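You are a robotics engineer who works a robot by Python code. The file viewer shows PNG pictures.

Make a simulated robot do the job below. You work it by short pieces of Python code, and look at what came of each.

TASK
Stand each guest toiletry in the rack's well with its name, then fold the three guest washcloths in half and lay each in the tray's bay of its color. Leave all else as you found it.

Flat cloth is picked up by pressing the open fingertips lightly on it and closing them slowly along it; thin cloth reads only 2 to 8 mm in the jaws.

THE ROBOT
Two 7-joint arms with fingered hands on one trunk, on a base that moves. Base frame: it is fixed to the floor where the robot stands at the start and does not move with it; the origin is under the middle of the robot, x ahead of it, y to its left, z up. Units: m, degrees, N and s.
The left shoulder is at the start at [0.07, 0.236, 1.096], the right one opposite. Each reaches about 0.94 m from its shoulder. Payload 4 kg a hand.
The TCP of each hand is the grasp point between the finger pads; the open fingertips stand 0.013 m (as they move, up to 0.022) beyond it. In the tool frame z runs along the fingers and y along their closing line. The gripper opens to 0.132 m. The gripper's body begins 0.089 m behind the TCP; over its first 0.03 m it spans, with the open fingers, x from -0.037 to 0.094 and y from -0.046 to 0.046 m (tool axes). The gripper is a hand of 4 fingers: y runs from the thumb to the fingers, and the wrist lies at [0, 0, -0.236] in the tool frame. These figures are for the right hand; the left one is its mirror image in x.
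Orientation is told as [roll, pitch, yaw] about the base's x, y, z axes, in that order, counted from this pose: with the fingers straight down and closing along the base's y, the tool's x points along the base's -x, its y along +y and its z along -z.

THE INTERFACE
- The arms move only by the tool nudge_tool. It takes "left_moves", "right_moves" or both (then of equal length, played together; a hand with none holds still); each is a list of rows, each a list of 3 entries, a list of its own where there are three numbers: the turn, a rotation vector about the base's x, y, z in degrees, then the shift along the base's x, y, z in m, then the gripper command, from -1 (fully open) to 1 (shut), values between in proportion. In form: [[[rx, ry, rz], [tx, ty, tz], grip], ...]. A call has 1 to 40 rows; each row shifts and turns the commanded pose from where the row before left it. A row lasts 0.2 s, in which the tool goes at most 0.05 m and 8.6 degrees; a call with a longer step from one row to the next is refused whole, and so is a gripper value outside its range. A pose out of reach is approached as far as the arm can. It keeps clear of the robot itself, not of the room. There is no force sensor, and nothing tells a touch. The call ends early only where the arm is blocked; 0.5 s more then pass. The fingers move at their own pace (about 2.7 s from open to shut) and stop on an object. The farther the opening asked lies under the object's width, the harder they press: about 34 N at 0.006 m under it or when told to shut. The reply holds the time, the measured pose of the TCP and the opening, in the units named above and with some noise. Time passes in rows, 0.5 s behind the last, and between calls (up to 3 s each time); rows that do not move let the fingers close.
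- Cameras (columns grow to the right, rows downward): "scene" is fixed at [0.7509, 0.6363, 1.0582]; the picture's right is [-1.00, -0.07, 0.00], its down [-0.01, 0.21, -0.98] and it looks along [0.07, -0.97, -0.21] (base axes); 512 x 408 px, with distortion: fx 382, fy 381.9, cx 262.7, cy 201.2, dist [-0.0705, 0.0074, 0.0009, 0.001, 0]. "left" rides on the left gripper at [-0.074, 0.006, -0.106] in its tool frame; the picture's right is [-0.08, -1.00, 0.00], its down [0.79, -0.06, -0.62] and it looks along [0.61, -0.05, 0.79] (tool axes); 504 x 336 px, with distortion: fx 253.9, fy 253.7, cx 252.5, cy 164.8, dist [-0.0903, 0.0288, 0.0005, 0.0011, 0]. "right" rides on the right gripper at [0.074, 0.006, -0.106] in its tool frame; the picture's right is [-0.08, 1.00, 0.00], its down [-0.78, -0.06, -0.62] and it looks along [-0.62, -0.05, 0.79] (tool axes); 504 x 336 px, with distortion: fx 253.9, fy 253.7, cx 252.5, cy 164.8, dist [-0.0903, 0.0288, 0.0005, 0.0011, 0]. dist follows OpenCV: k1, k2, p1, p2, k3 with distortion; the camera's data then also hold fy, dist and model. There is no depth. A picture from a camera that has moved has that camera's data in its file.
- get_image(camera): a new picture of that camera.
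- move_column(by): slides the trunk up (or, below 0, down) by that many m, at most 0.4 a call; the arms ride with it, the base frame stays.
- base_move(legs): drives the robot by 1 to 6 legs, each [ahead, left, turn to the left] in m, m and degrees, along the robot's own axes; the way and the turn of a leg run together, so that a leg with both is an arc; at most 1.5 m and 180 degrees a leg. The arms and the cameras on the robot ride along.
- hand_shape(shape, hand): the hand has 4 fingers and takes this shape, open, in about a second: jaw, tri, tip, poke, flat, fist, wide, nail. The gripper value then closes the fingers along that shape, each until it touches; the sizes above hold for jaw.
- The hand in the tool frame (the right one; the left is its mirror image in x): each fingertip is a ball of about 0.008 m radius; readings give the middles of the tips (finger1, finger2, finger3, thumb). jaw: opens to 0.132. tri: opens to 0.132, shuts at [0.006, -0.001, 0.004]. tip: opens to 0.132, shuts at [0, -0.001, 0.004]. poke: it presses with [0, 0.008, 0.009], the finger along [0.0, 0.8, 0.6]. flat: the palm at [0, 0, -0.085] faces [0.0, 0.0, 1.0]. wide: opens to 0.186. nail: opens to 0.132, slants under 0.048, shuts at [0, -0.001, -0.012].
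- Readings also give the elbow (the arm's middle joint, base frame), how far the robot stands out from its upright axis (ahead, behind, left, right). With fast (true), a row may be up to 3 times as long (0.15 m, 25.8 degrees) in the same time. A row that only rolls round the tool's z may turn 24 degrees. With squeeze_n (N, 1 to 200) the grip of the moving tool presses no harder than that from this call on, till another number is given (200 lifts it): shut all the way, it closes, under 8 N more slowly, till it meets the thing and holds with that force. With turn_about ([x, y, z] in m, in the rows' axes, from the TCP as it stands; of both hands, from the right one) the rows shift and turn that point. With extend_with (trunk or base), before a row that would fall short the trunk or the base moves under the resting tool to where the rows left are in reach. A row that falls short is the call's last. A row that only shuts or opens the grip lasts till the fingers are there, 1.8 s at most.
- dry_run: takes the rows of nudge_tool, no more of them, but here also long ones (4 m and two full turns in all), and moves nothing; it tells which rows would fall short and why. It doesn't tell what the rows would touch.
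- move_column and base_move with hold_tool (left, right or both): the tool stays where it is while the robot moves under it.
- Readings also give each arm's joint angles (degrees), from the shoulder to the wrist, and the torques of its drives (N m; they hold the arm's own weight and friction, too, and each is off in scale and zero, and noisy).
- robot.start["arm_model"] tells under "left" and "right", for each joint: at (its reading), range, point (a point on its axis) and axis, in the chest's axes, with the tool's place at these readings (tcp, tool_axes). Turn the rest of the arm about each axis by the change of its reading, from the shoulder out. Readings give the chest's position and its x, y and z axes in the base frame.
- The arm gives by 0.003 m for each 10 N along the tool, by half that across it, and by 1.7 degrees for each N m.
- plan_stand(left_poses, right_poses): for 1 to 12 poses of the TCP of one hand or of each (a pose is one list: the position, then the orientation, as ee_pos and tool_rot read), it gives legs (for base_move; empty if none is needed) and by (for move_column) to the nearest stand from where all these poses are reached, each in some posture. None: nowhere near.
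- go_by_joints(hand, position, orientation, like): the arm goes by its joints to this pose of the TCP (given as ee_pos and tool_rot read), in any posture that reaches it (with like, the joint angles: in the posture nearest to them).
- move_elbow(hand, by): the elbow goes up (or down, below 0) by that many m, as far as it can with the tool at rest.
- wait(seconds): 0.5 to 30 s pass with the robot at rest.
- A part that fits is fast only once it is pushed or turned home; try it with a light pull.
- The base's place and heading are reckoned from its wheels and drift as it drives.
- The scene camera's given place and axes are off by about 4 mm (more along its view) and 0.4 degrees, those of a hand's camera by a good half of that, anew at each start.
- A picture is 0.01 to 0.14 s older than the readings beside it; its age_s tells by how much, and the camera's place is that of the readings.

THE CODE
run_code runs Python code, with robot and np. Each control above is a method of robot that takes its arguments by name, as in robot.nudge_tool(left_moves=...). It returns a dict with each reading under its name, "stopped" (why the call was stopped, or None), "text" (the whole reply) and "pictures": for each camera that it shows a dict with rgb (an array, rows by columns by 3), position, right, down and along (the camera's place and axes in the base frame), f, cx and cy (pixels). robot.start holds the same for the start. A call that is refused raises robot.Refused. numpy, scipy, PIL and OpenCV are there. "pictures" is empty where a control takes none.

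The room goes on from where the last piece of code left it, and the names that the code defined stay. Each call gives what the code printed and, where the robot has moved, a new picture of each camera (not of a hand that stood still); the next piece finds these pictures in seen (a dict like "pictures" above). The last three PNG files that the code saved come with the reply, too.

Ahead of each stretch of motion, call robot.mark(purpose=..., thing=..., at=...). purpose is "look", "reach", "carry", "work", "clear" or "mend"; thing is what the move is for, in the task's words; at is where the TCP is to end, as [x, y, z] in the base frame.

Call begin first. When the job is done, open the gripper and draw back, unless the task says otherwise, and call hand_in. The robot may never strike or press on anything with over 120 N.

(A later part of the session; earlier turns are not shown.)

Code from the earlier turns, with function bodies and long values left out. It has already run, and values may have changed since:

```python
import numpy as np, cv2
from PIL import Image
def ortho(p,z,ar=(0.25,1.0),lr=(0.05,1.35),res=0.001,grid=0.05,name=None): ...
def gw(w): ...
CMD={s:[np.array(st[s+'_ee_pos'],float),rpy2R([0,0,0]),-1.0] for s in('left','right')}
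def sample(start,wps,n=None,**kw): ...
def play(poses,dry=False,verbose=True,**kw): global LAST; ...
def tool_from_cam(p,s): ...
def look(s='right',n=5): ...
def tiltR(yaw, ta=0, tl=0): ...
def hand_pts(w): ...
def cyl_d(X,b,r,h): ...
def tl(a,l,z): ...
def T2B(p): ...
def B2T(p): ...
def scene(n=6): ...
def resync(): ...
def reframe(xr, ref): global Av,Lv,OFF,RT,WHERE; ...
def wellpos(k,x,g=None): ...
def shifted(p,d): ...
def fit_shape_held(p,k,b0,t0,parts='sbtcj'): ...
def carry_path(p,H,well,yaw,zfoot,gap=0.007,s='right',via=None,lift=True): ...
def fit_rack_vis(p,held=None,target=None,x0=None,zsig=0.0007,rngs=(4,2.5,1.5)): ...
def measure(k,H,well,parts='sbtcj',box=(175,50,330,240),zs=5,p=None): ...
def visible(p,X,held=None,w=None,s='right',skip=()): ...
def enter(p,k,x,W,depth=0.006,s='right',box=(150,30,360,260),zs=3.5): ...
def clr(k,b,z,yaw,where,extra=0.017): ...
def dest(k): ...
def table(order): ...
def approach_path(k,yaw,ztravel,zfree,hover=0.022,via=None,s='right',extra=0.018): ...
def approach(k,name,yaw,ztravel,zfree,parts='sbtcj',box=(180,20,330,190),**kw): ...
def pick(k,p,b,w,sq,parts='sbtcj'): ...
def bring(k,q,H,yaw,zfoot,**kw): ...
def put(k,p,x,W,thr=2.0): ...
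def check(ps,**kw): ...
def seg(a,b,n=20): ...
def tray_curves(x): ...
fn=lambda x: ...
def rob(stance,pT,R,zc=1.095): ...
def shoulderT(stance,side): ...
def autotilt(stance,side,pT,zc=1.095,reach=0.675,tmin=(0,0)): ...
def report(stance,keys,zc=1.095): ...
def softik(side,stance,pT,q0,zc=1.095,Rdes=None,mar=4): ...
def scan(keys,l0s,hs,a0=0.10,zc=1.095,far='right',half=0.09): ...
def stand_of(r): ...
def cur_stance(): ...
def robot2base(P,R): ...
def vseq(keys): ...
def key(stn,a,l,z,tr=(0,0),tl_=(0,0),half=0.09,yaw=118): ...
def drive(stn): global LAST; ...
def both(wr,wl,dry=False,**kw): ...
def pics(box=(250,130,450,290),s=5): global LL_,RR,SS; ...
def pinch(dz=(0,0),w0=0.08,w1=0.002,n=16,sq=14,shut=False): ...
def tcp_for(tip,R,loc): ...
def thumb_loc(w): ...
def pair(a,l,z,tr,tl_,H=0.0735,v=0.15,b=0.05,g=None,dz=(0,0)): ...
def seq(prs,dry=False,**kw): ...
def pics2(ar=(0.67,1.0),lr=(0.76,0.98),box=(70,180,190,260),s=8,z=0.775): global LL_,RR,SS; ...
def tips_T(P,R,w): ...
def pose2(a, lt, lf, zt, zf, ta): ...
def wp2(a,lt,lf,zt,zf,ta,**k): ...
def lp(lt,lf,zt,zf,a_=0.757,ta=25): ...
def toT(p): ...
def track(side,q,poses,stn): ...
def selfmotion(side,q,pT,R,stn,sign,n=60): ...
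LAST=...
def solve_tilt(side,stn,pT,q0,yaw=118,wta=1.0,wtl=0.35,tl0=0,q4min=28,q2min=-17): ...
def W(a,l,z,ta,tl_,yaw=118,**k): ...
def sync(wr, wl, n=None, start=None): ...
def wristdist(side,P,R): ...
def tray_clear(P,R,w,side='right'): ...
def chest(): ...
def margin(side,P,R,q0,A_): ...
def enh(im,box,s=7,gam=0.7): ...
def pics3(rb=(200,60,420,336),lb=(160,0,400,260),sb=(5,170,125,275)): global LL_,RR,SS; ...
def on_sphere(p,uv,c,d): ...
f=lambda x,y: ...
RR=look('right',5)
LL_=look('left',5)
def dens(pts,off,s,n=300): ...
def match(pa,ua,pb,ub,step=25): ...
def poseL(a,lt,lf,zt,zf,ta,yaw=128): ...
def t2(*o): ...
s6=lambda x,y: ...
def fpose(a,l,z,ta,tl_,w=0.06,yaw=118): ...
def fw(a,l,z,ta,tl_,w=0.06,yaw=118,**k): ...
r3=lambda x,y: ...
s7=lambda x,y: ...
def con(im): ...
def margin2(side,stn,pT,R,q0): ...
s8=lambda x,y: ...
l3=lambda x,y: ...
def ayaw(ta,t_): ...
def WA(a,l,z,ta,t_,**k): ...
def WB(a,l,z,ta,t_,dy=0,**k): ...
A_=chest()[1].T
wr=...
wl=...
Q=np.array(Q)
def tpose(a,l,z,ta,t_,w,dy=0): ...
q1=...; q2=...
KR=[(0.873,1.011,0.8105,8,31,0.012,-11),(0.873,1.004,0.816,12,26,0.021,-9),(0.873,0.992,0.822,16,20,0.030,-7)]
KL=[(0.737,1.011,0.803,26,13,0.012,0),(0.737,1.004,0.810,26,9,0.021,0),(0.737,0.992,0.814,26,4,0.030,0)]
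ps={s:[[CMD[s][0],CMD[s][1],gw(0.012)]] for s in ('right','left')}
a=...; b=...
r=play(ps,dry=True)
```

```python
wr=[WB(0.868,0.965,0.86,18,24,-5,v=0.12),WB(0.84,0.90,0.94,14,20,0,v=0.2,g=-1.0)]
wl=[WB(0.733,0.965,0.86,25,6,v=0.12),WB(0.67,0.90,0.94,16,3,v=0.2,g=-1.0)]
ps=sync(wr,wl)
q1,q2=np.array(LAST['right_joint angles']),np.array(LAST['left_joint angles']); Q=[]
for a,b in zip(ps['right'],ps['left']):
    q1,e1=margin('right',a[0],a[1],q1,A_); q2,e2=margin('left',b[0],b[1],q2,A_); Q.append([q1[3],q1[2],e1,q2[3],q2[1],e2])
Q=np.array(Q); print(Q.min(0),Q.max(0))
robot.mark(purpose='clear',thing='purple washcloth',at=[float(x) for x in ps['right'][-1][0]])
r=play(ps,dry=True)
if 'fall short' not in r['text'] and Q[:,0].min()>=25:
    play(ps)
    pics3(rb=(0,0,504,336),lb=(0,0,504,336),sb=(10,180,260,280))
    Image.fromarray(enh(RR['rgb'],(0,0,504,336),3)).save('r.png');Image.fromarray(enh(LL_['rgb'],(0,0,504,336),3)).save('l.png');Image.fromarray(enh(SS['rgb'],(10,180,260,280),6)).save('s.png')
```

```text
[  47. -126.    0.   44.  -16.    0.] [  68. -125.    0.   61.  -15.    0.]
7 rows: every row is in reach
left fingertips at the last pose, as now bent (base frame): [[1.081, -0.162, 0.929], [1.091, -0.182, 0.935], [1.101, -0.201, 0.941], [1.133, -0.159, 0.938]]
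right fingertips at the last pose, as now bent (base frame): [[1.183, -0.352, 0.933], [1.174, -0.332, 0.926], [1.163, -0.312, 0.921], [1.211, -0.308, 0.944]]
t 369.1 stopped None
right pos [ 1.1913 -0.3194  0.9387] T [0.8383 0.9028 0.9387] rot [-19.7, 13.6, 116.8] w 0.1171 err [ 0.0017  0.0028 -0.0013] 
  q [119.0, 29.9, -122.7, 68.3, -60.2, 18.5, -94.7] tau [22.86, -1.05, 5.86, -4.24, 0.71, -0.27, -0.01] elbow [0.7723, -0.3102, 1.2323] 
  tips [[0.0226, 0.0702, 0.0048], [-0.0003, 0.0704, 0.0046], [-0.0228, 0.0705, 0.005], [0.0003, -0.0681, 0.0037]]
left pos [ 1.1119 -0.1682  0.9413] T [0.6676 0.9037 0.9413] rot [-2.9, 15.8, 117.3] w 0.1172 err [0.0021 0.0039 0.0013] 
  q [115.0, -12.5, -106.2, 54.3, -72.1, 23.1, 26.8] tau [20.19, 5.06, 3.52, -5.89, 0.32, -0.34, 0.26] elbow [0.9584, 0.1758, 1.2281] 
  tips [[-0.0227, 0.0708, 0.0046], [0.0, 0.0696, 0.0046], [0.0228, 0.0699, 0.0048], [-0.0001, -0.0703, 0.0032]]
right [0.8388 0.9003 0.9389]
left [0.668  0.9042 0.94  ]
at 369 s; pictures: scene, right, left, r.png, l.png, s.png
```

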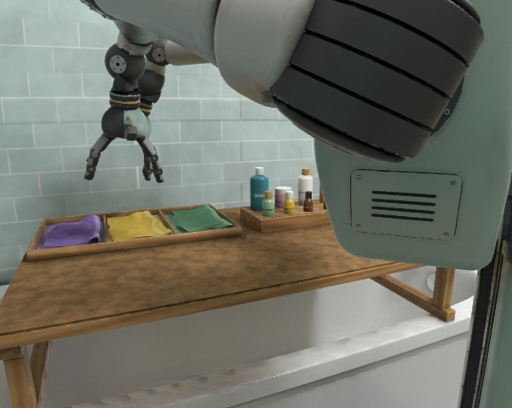

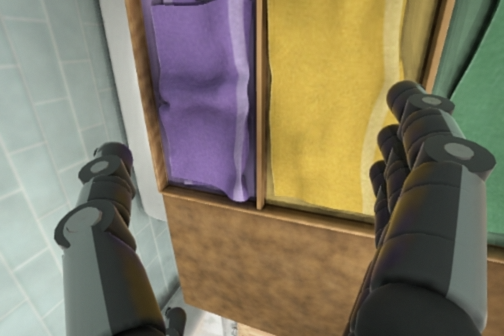

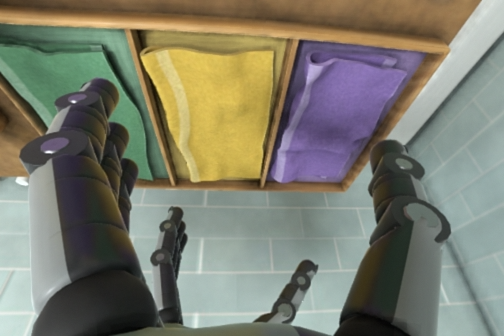

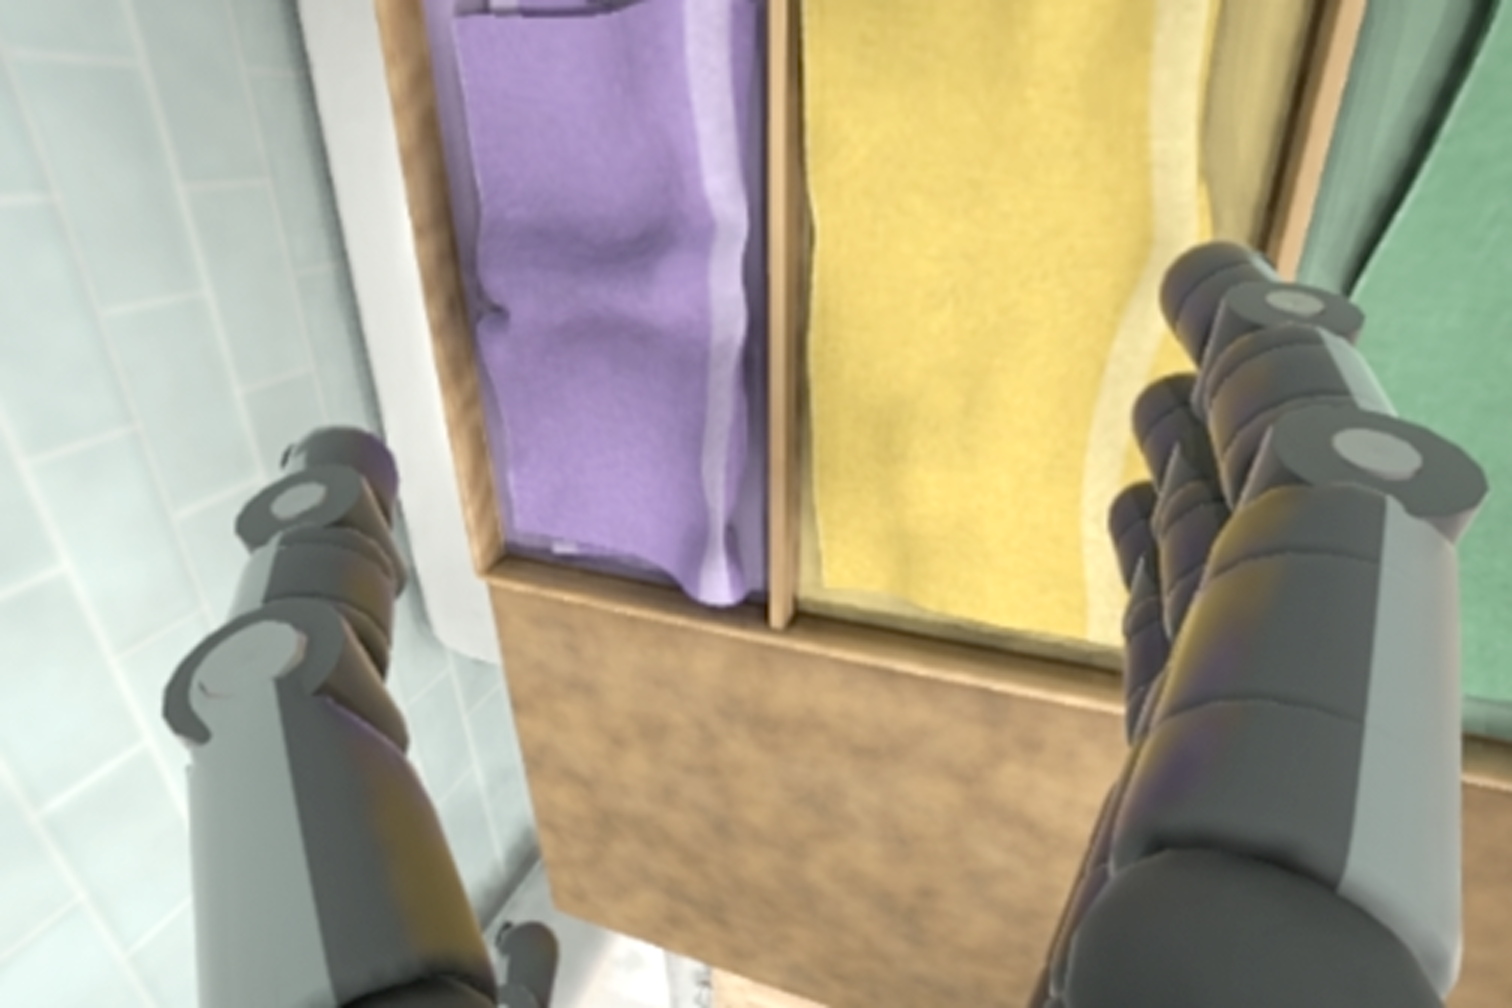

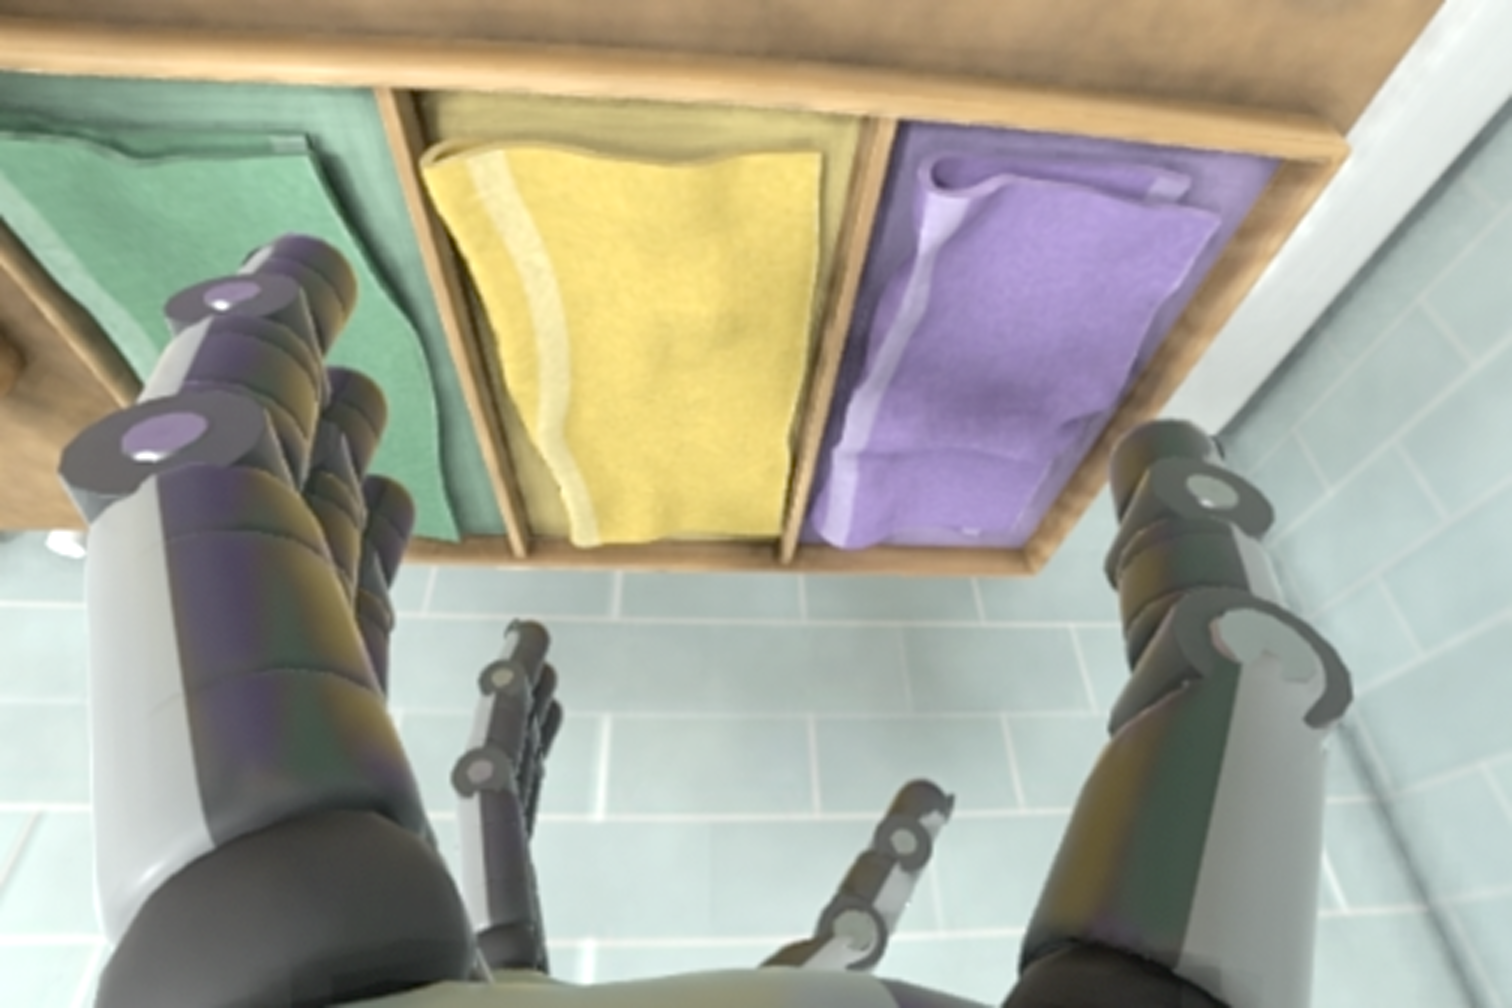

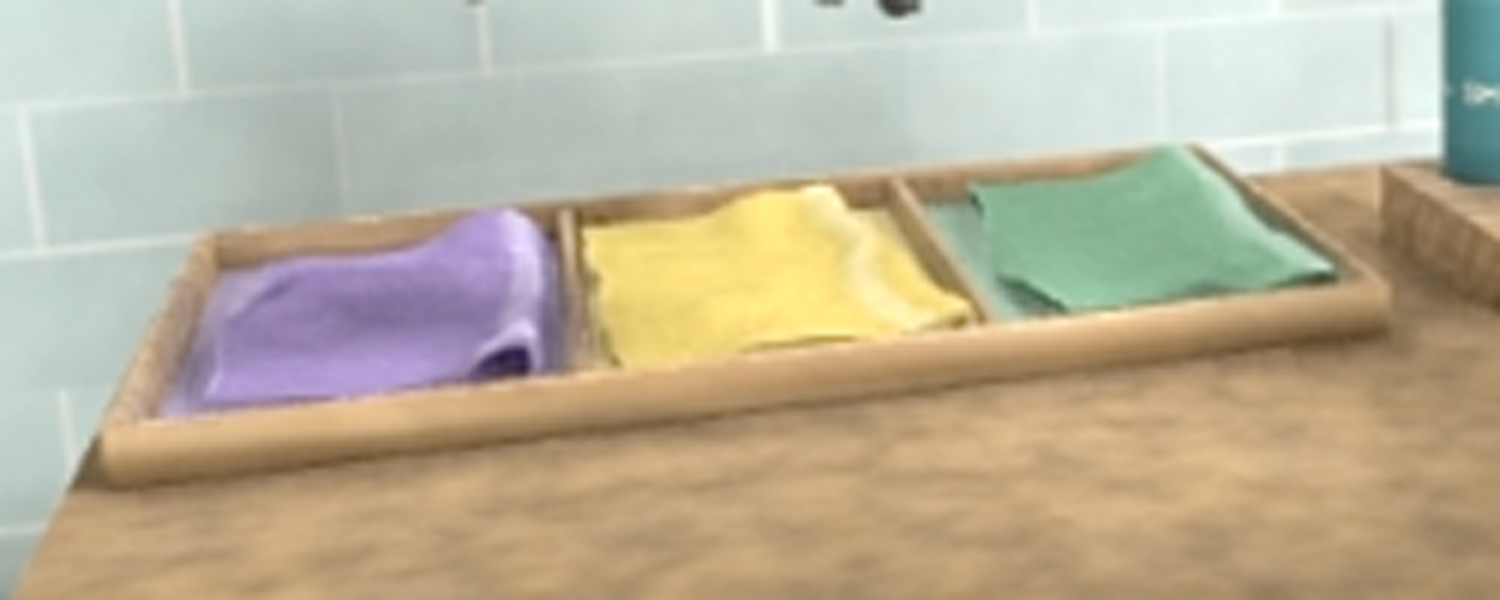

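```python
R34,L34,S34=RR,LL_,SS
a=ortho(RR,0.777,(0.68,0.99),(0.76,1.12),0.0004,0.025); b=ortho(LL_,0.777,(0.68,0.99),(0.62,1.12),0.0004,0.025)
Image.fromarray(enh(a,(0,0,a.shape[1],a.shape[0]),1)).save('r.png');Image.fromarray(enh(b,(0,0,b.shape[1],b.shape[0]),1)).save('l.png')
Image.fromarray(enh(LL_['rgb'],(130,35,290,85),10,1.0)).save('s.png')
```

```text
at 369 s; pictures: r.png, l.png, s.png
```

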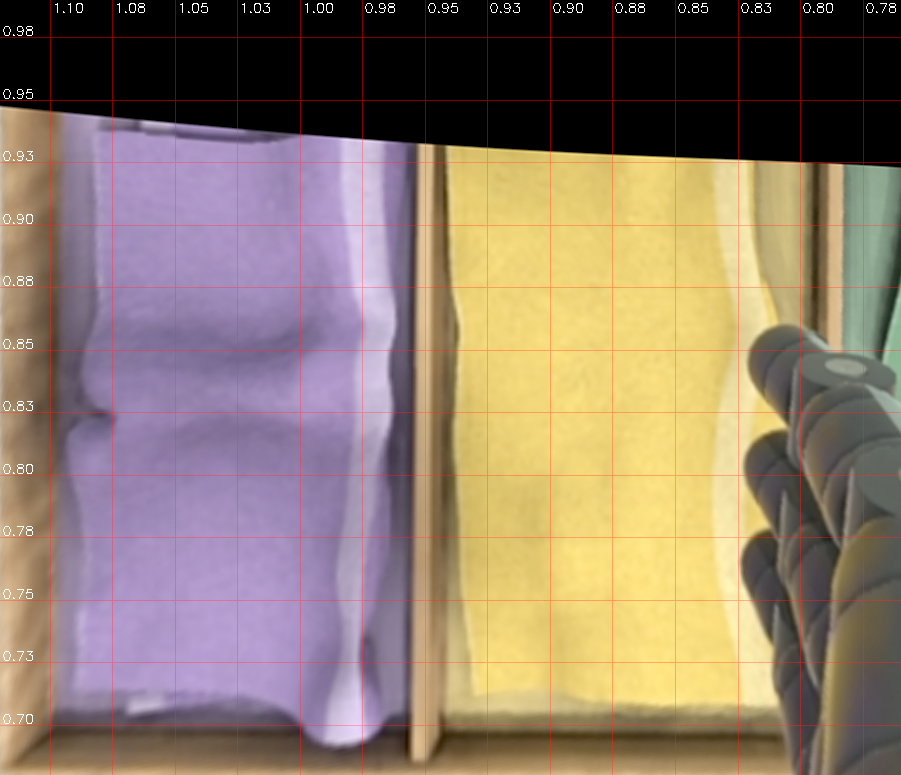

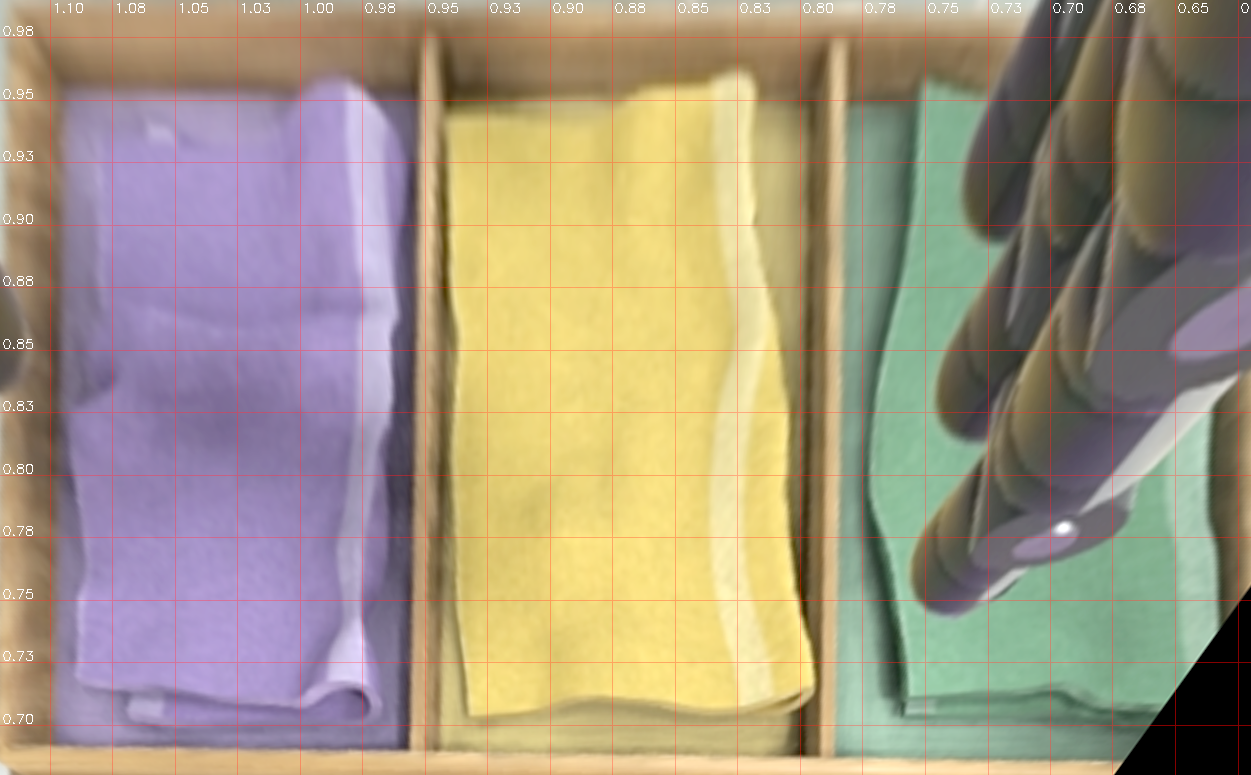

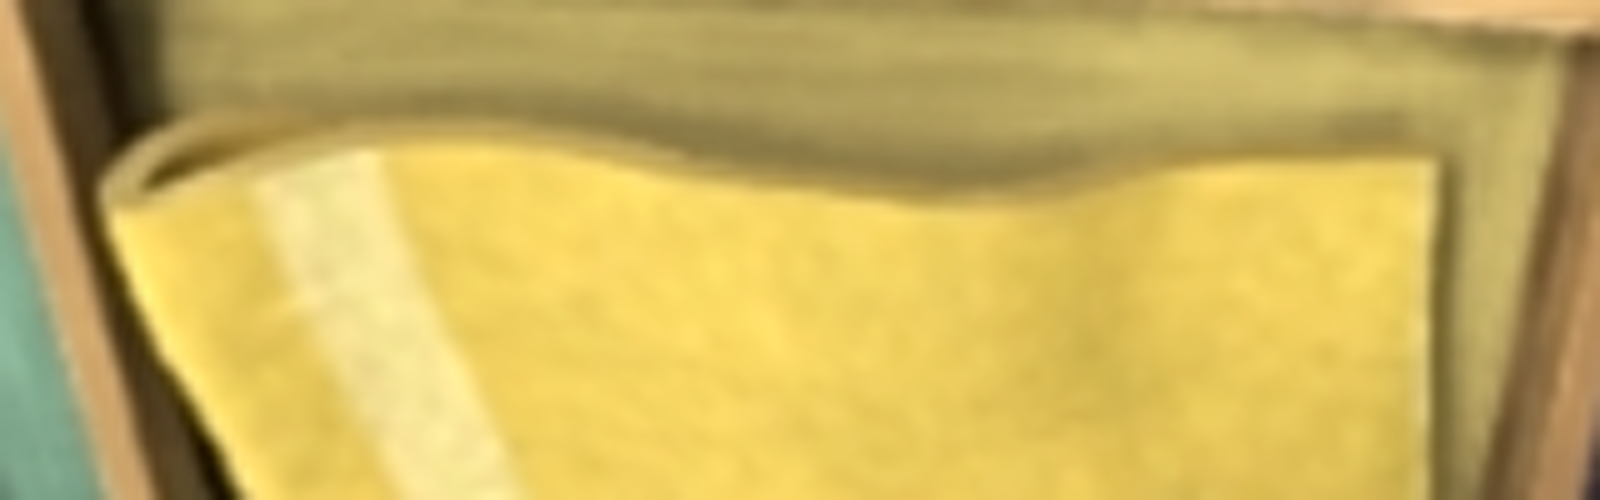

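```python
def mpose(a,l,z,ta,t_,w=0.09):
    R=tiltR(ayaw(ta,t_)+1,ta,t_); return tl(a,l,z)-R@np.array([0,w/2+0.008,0.005]),R
def mw(a,l,z,ta,t_,w=0.09,**k):
    P,R=mpose(a,l,z,ta,t_,w); return dict(p=P,R=R,g=gw(w),**k)
q1=np.array(LAST['right_joint angles'])
for args in ((0.75,0.887,0.81,0,20),(0.75,0.887,0.7765,0,20),(0.75,0.915,0.7765,0,20),(0.75,0.93,0.80,0,20),(0.75,0.931,0.779,0,20)):
    P,R=mpose(*args); print(B2T(P).round(3),margin('right',P,R,q1,A_),tray_clear(P,R,0.09),tips_T(P,R,0.09).round(3)[[0,2,3]].tolist())
```

```text
[0.75  0.935 0.833] (array([ 110.,   28., -124.,   73.,  -50.,   23.,  -84.]), 0.0) (0.0335, 0.0349) [[0.773, 0.887, 0.81], [0.727, 0.887, 0.81], [0.75, 0.988, 0.848]]
[0.75  0.935 0.799] (array([ 107.,   28., -124.,   72.,  -47.,   21.,  -84.]), 0.0) (-0.0, 0.0265) [[0.773, 0.887, 0.776], [0.727, 0.887, 0.776], [0.75, 0.988, 0.815]]
[0.75  0.963 0.799] (array([ 105.,   23., -124.,   65.,  -47.,   24.,  -84.]), 0.0) (-0.0, 0.0195) [[0.773, 0.915, 0.776], [0.727, 0.915, 0.776], [0.75, 1.016, 0.815]]
[0.75  0.978 0.823] (array([ 107.,   20., -125.,   62.,  -49.,   27.,  -84.]), 0.0) (0.0235, 0.0118) [[0.773, 0.93, 0.8], [0.727, 0.93, 0.8], [0.75, 1.031, 0.838]]
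[0.75  0.979 0.802] (array([ 104.,   20., -125.,   61.,  -48.,   26.,  -84.]), 0.0) (0.0025, 0.0035) [[0.773, 0.931, 0.779], [0.727, 0.931, 0.779], [0.75, 1.032, 0.817]]
at 369 s; pictures: none, as the robot has not moved
```

```python
_=resync()
wr=[mw(0.77,0.875,0.85,4,20,v=0.18),mw(0.751,0.886,0.80,0,20,v=0.10),mw(0.75,0.887,0.7775,0,20,v=0.04)]
wl=[WB(0.60,0.90,0.935,17,2,v=0.2),WB(0.575,0.90,0.92,18,1,v=0.2),WB(0.57,0.90,0.915,18,0,v=0.2)]
p1=sync(wr,wl)
p2=sample(p1['right'][-1],[mw(0.75,0.916,0.7775,0,20,v=0.04)])
p3=sample(p2[-1],[mw(0.75,0.914,0.815,0,20,v=0.10)])
allp={'right':p1['right']+[p1['right'][-1]]+p2+[p2[-1]]+p3,'left':p1['left']}
print(min(np.linalg.norm(a[0]-b[0]) for a,b in zip(p1['right'],p1['left'])))
robot.mark(purpose='mend',thing='yellow washcloth',at=[float(x) for x in p2[-1][0]])
r=play(allp,dry=True)
if 'fall short' not in r['text']:
    play(allp)
    pics3(rb=(60,0,440,336),lb=(80,0,480,336),sb=(80,195,200,260))
    Image.fromarray(enh(RR['rgb'],(120,0,504,336),3)).save('r.png');Image.fromarray(enh(LL_['rgb'],(150,100,350,260),6,1.0)).save('l.png');Image.fromarray(enh(SS['rgb'],(80,195,200,260),10,1.0)).save('s.png')
```

```text
0.1707001520748701
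20 rows: every row is in reach
left fingertips at the last pose, as now bent (base frame): [[0.986, -0.101, 0.903], [0.996, -0.12, 0.91], [1.006, -0.139, 0.918], [1.127, -0.053, 0.912]]
right fingertips at the last pose, as now bent (base frame): [[1.154, -0.265, 0.808], [1.143, -0.245, 0.808], [1.132, -0.224, 0.808], [1.266, -0.179, 0.861]]
t 374.1 stopped None
right pos [ 1.2041 -0.2118  0.8399] T [0.7493 0.9646 0.8399] rot [-20.4, 0.0, 118.1] w 0.0895 err [0.0019 0.0018 0.0021] 
  q [107.4, 24.2, -118.4, 66.2, -54.7, 23.0, -86.5] tau [24.36, 0.23, 6.17, -3.4, 0.82, -0.02, 0.05] elbow [0.8186, -0.2895, 1.1781] 
  tips [[0.0223, 0.0525, 0.0049], [-0.0001, 0.0528, 0.0047], [-0.0224, 0.0529, 0.0041], [0.0004, -0.0539, 0.0028]]
left pos [ 1.0595 -0.0846  0.915 ] T [0.5692 0.8967 0.915 ] rot [-0.4, 17.6, 117.0] w 0.1317 err [-0.0033 -0.0008  0.    ] 
  q [113.1, 8.1, -98.6, 90.9, -70.5, 11.0, 41.4] tau [19.62, 3.27, 6.19, -4.04, 0.47, -0.42, 0.36] elbow [1.0081, 0.2846, 1.2254] 
  tips [[-0.0234, 0.0739, 0.0046], [0.0005, 0.0742, 0.0044], [0.023, 0.0748, 0.0046], [0.0004, -0.0761, 0.0042]]
right [0.7494 0.9634 0.841 ]
left [0.5717 0.8979 0.9151]
at 374 s; pictures: scene, right, left, r.png, l.png, s.png
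```

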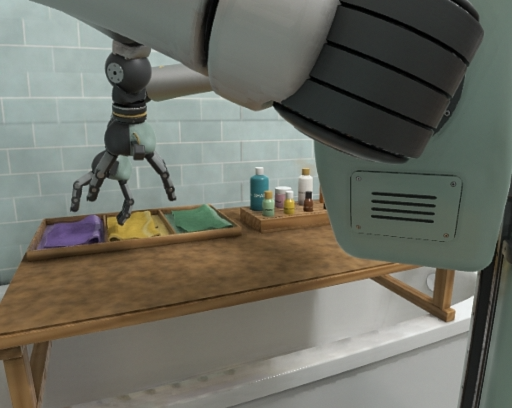

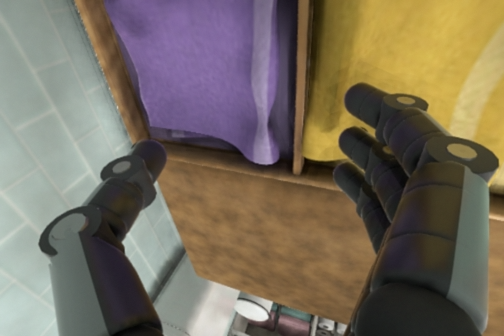

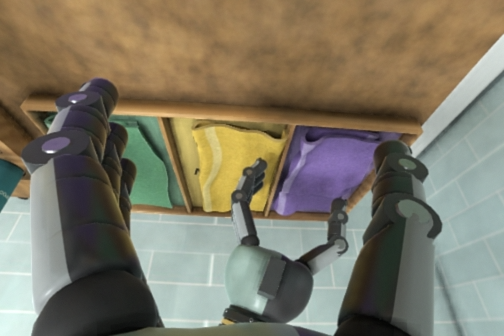

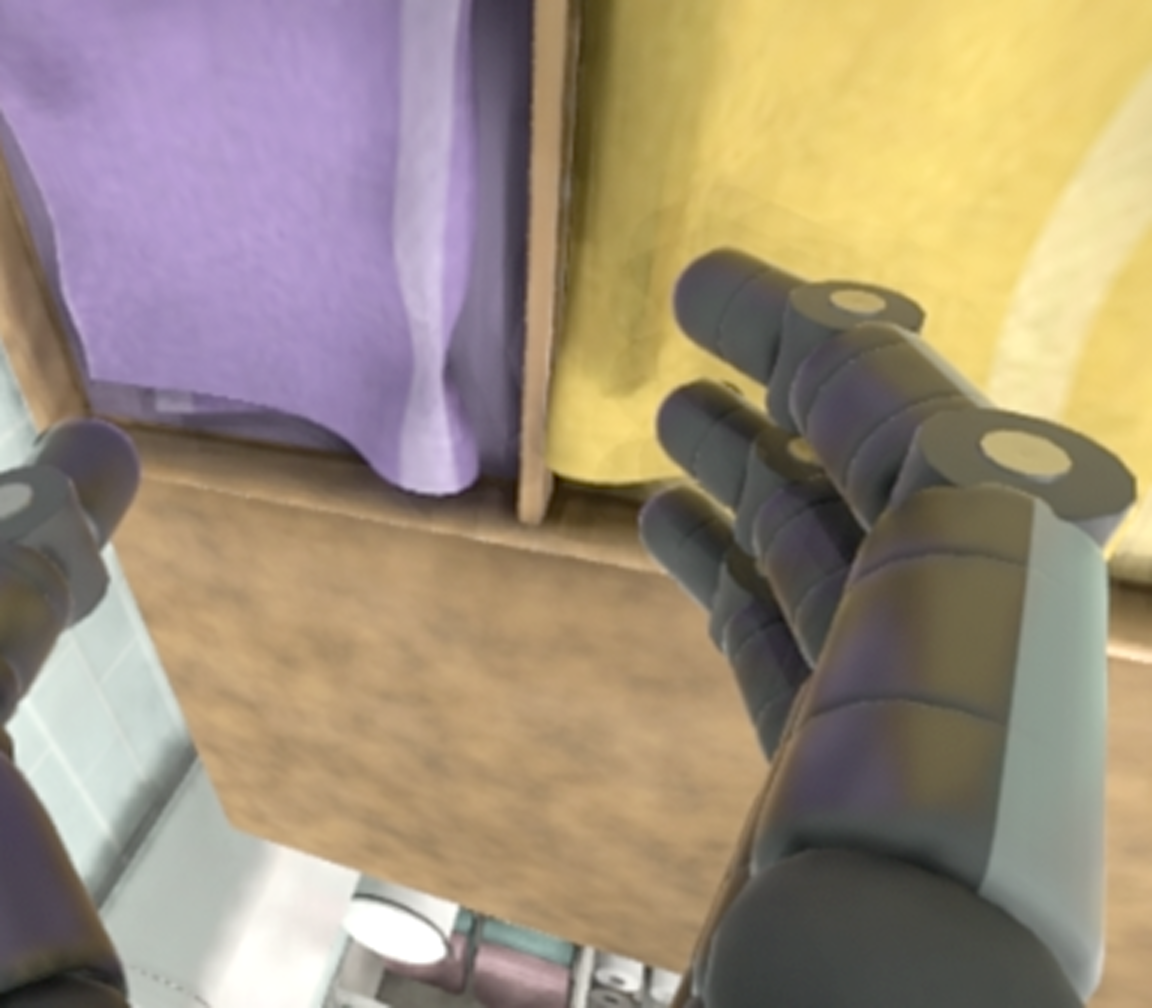

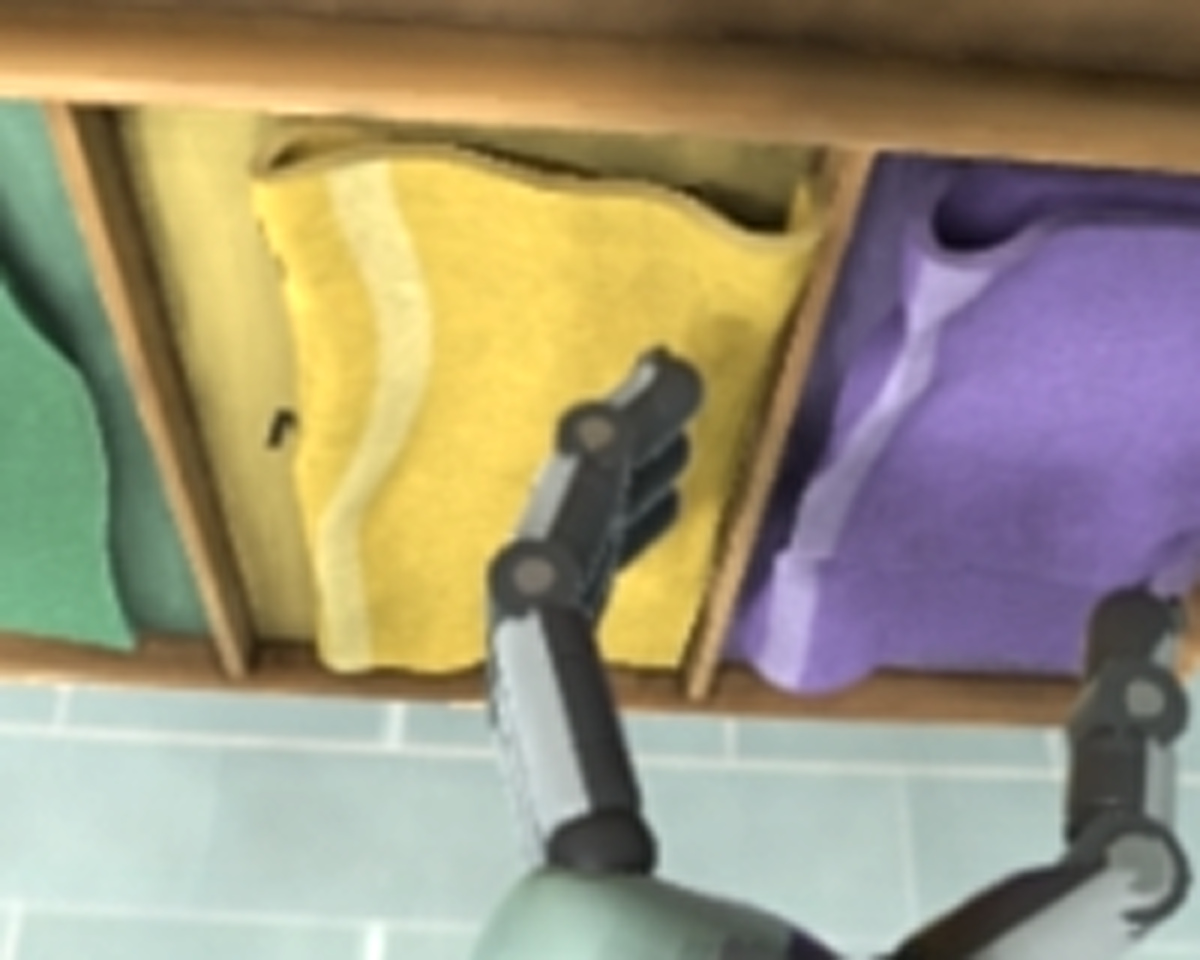

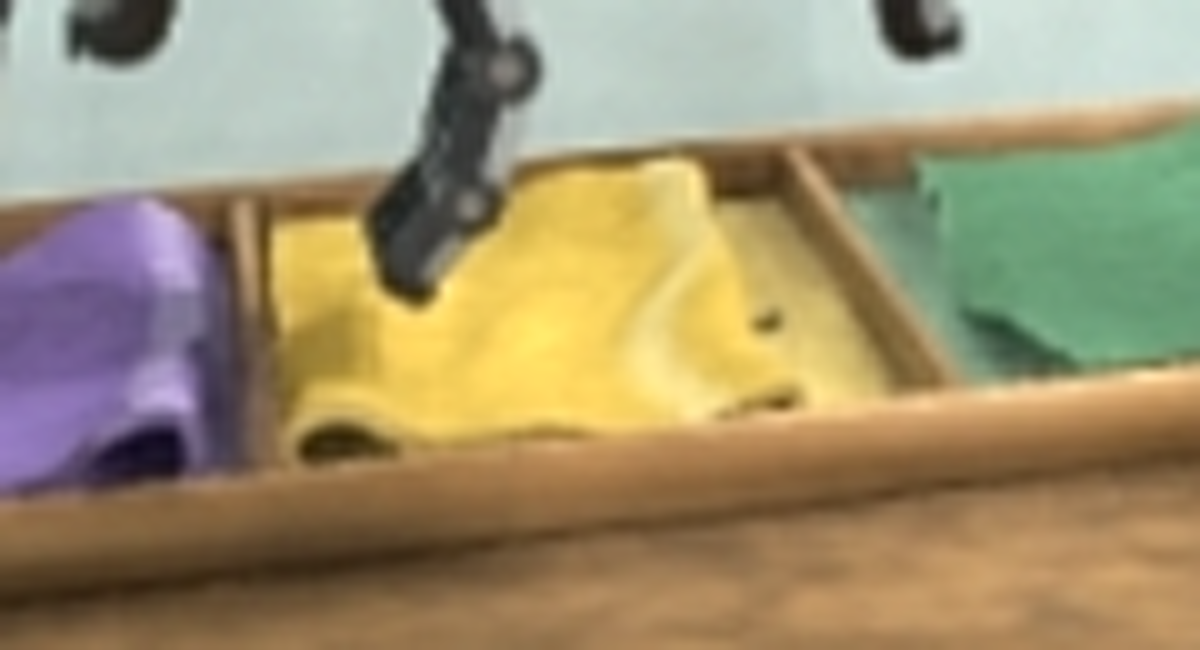

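```python
p=look('right',6); Pm,Rm=tool_from_cam(p,'right'); Pm=(Pm+np.array(LAST['right_ee_pos']))/2; CMD['right'][0]=Pm
wr=[mw(0.748,0.934,0.808,0,20,v=0.06),mw(0.748,0.9365,0.796,0,20,v=0.03),mw(0.748,0.929,0.788,0,20,v=0.025),mw(0.748,0.921,0.7815,0,20,v=0.025),mw(0.748,0.912,0.7855,0,20,v=0.03),mw(0.748,0.88,0.786,0,20,v=0.05),mw(0.748,0.85,0.788,0,20,v=0.05),mw(0.748,0.84,0.82,0,20,v=0.1)]
ps={'right':sample(CMD['right'],wr)}
for a in ps['right']: print(tips_T(a[0],a[1],0.09)[1].round(4),tips_T(a[0],a[1],0.09)[3].round(3),tray_clear(a[0],a[1],0.09))
r=play(ps,dry=True)
```

```text
[0.7488 0.924  0.8133] [0.749 1.025 0.851] (0.0368, 0.026)
[0.7482 0.9322 0.8075] [0.748 1.033 0.846] (0.031, 0.0168)
[0.748  0.9351 0.8026] [0.748 1.036 0.841] (0.0261, 0.0112)
[0.748  0.9354 0.797 ] [0.748 1.036 0.835] (0.0205, 0.0061)
[0.748  0.9333 0.7926] [0.748 1.034 0.831] (0.0161, 0.0042)
[0.748  0.93   0.7892] [0.748 1.031 0.827] (0.0127, 0.0054)
[0.748  0.9265 0.786 ] [0.748 1.028 0.824] (0.0095, 0.0081)
[0.748  0.9226 0.7833] [0.748 1.024 0.821] (0.0068, 0.0119)
[0.748  0.9174 0.7832] [0.748 1.018 0.821] (0.0067, 0.0171)
[0.748  0.9119 0.7847] [0.748 1.013 0.823] (0.0082, 0.0226)
[0.748  0.9046 0.7854] [0.748 1.006 0.824] (0.0089, 0.0245)
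[0.748  0.8951 0.7858] [0.748 0.996 0.824] (0.0093, 0.0245)
[0.748  0.8855 0.786 ] [0.748 0.987 0.824] (0.0095, 0.0246)
[0.748  0.876  0.7864] [0.748 0.977 0.824] (0.0099, 0.0246)
[0.748  0.8665 0.7869] [0.748 0.968 0.825] (0.0104, 0.0246)
[0.748  0.8572 0.7888] [0.748 0.958 0.827] (0.0123, 0.0248)
[0.748  0.849  0.7957] [0.748 0.95  0.834] (0.0192, 0.0264)
[0.748  0.8425 0.8121] [0.748 0.944 0.85 ] (0.0356, 0.0346)
[0.748 0.84  0.82 ] [0.748 0.941 0.858] (0.0435, 0.04)
19 rows: every row is in reach
right fingertips at the last pose, as now bent (base frame): [[1.103, -0.29, 0.818], [1.093, -0.27, 0.818], [1.082, -0.25, 0.818], [1.181, -0.223, 0.857]]
at 374 s; pictures: scene
```

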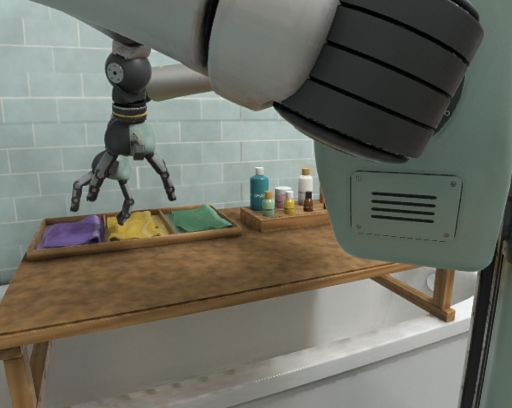

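```python
robot.mark(purpose='mend',thing='yellow washcloth',at=[float(x) for x in ps['right'][-1][0]])
play(ps)
pics3(rb=(60,0,440,336),lb=(80,0,480,336),sb=(80,195,200,260))
Image.fromarray(enh(RR['rgb'],(120,0,504,336),3)).save('r.png');Image.fromarray(enh(LL_['rgb'],(150,100,350,260),6,1.0)).save('l.png');Image.fromarray(enh(SS['rgb'],(80,195,200,260),10,1.0)).save('s.png')
```

```text
t 379.0 stopped None
right pos [ 1.1351 -0.2495  0.8404] T [0.7502 0.886  0.8404] rot [-20.4, 0.0, 118.1] w 0.0895 err [-0.0008 -0.003  -0.0024] 
  q [111.2, 37.5, -119.2, 82.7, -54.7, 18.1, -86.0] tau [21.72, -0.44, 6.95, -3.07, 0.83, 0.03, 0.01] elbow [0.7516, -0.3466, 1.1848] 
  tips [[0.0223, 0.0525, 0.0049], [-0.0001, 0.0528, 0.0047], [-0.0224, 0.0529, 0.0041], [0.0004, -0.0539, 0.0028]]
right [0.7505 0.8861 0.8406]
left [0.572  0.8974 0.9142]
at 379 s; pictures: scene, right, r.png, l.png, s.png
```

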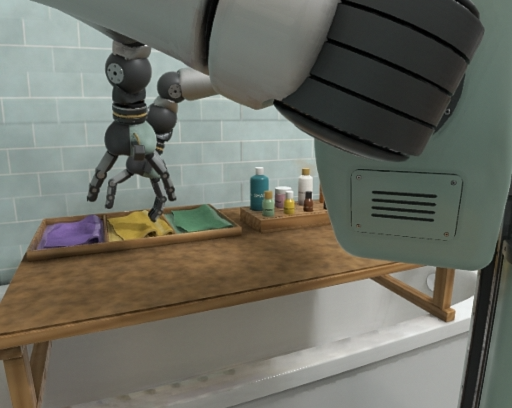

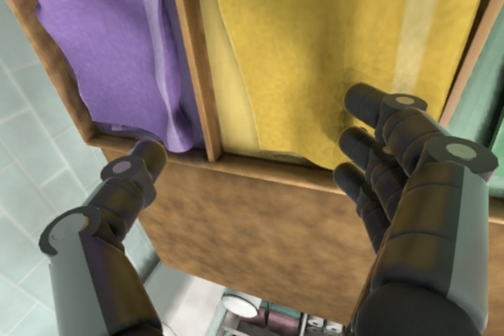

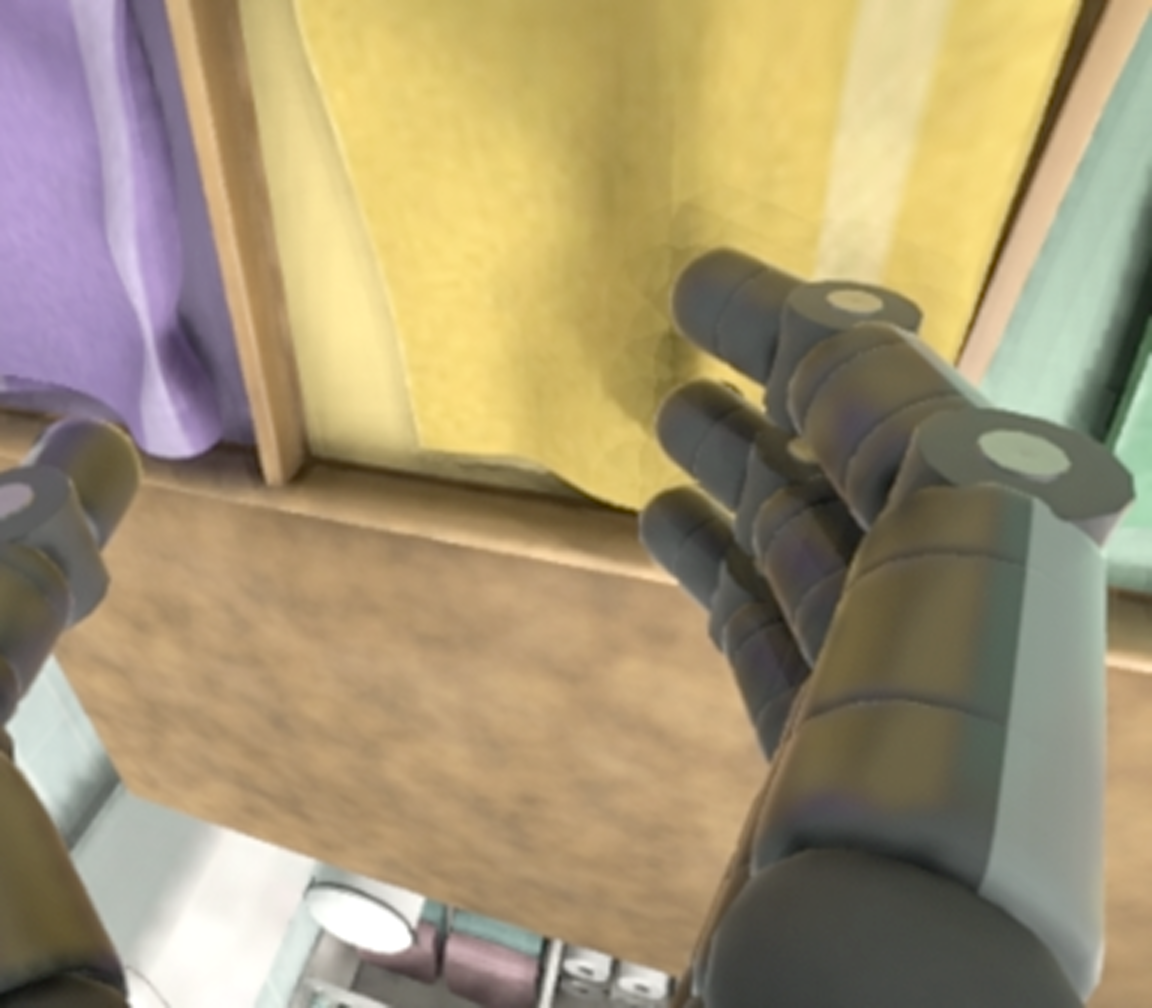

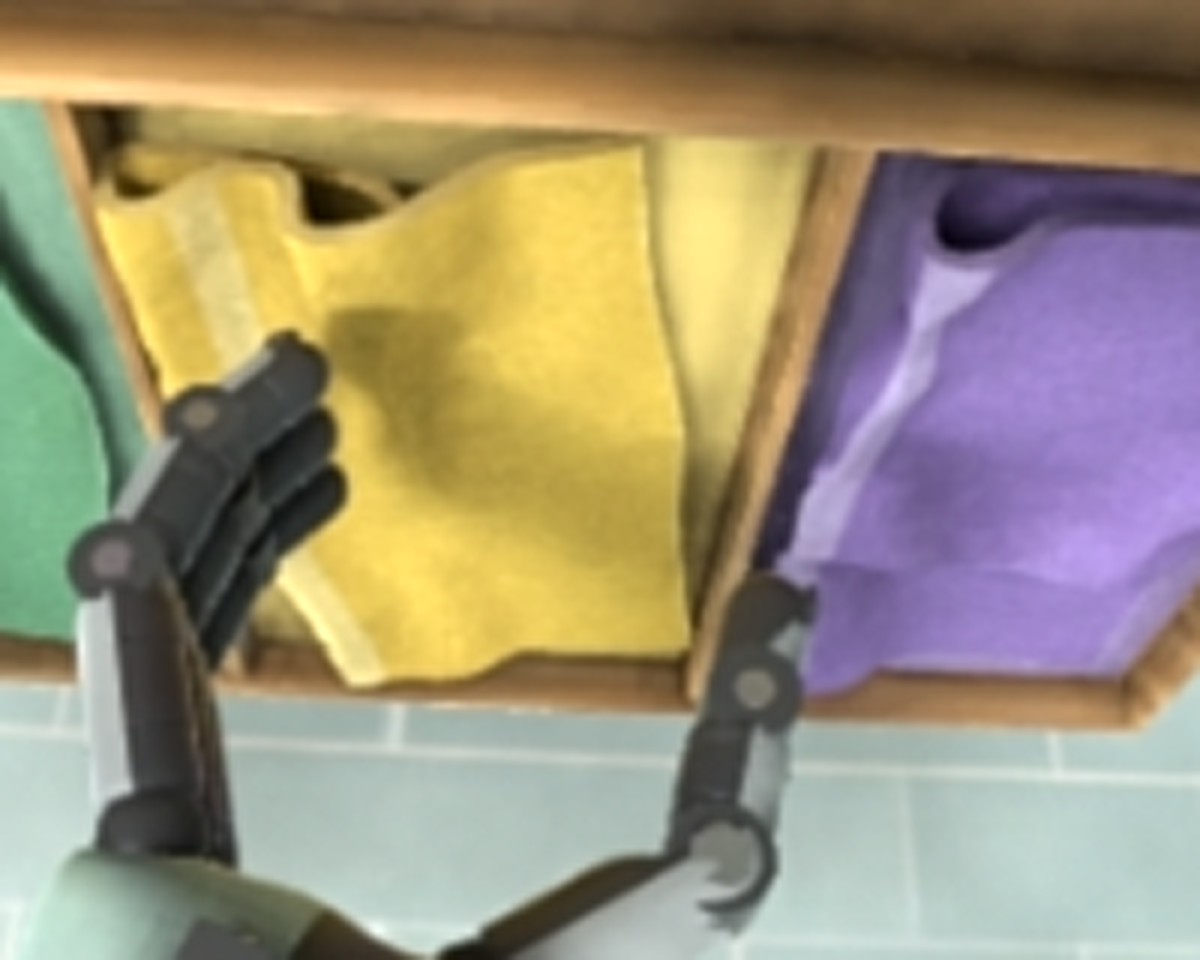

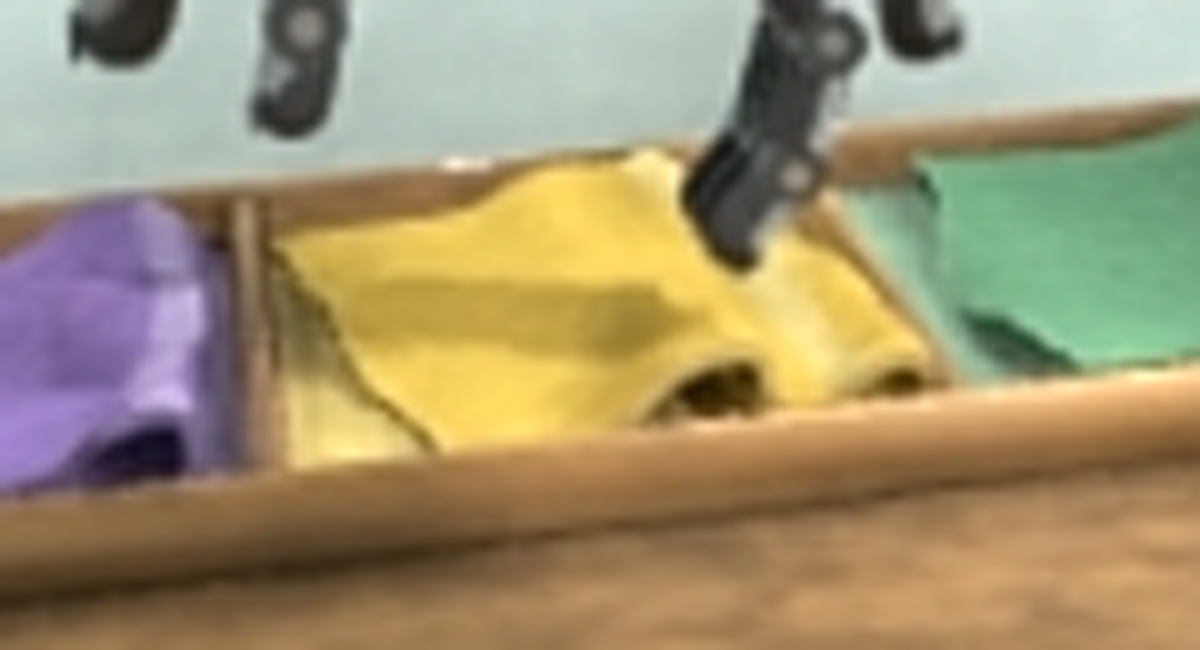

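```python
R36,L36,S36=RR,LL_,SS
a=ortho(RR,0.775,(0.68,0.86),(0.77,0.96),0.0003,0.025); b=ortho(LL_,0.775,(0.68,0.99),(0.77,0.96),0.0004,0.025)
Image.fromarray(enh(a,(0,0,a.shape[1],a.shape[0]),1,1.0)).save('r.png');Image.fromarray(enh(b,(0,0,b.shape[1],b.shape[0]),1,1.0)).save('l.png')
q1=np.array(LAST['right_joint angles'])
for x in ((0.882,0.858,0.81,0.811),(0.882,0.858,0.778,0.779),(0.914,0.890,0.778,0.779),(0.914,0.882,0.778,0.7825),(0.914,0.865,0.778,0.7855),(0.914,0.83,0.778,0.787),(0.914,0.83,0.82,0.829)):
    P,R,w,t=pose2(0.745,*x,0); print(x,B2T(P).round(3),round(w,3),round(t,1),margin('right',P,R,q1,A_),tray_clear(P,R,w))
```

```text
(0.882, 0.858, 0.81, 0.811) [0.745 0.869 0.815] 0.006 -5.2 (array([ 107.,   12., -131.,   54.,  -75.,   34.,  -97.]), 0.0) (0.0329, 0.0316)
(0.882, 0.858, 0.778, 0.779) [0.745 0.869 0.783] 0.006 -5.2 (array([ 104.,   13., -130.,   54.,  -73.,   32.,  -96.]), 0.0) (0.0009, 0.0215)
(0.914, 0.89, 0.778, 0.779) [0.745 0.901 0.783] 0.006 -5.2 (array([ 100.,    4., -132.,   37.,  -77.,   37., -103.]), 0.0) (0.0009, 0.0091)
(0.914, 0.882, 0.778, 0.7825) [0.745 0.898 0.785] 0.014 -10.1 (array([  98.,   -4., -147.,   28.,  -78.,   51., -106.]), 3.3) (0.001, 0.0073)
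(0.914, 0.865, 0.778, 0.7855) [0.745 0.889 0.786] 0.032 -10.1 (array([  99.,   -2., -145.,   32.,  -78.,   49., -105.]), 0.0) (0.001, 0.0085)
(0.914, 0.83, 0.778, 0.787) [0.745 0.872 0.787] 0.066 -6.9 (array([ 103.,   10., -131.,   49.,  -76.,   34.,  -99.]), 0.0) (0.0009, 0.0146)
(0.914, 0.83, 0.82, 0.829) [0.745 0.872 0.829] 0.066 -6.9 (array([ 108.,    9., -132.,   49.,  -79.,   37., -101.]), 0.0) (0.0429, 0.0375)
at 379 s; pictures: r.png, l.png
```

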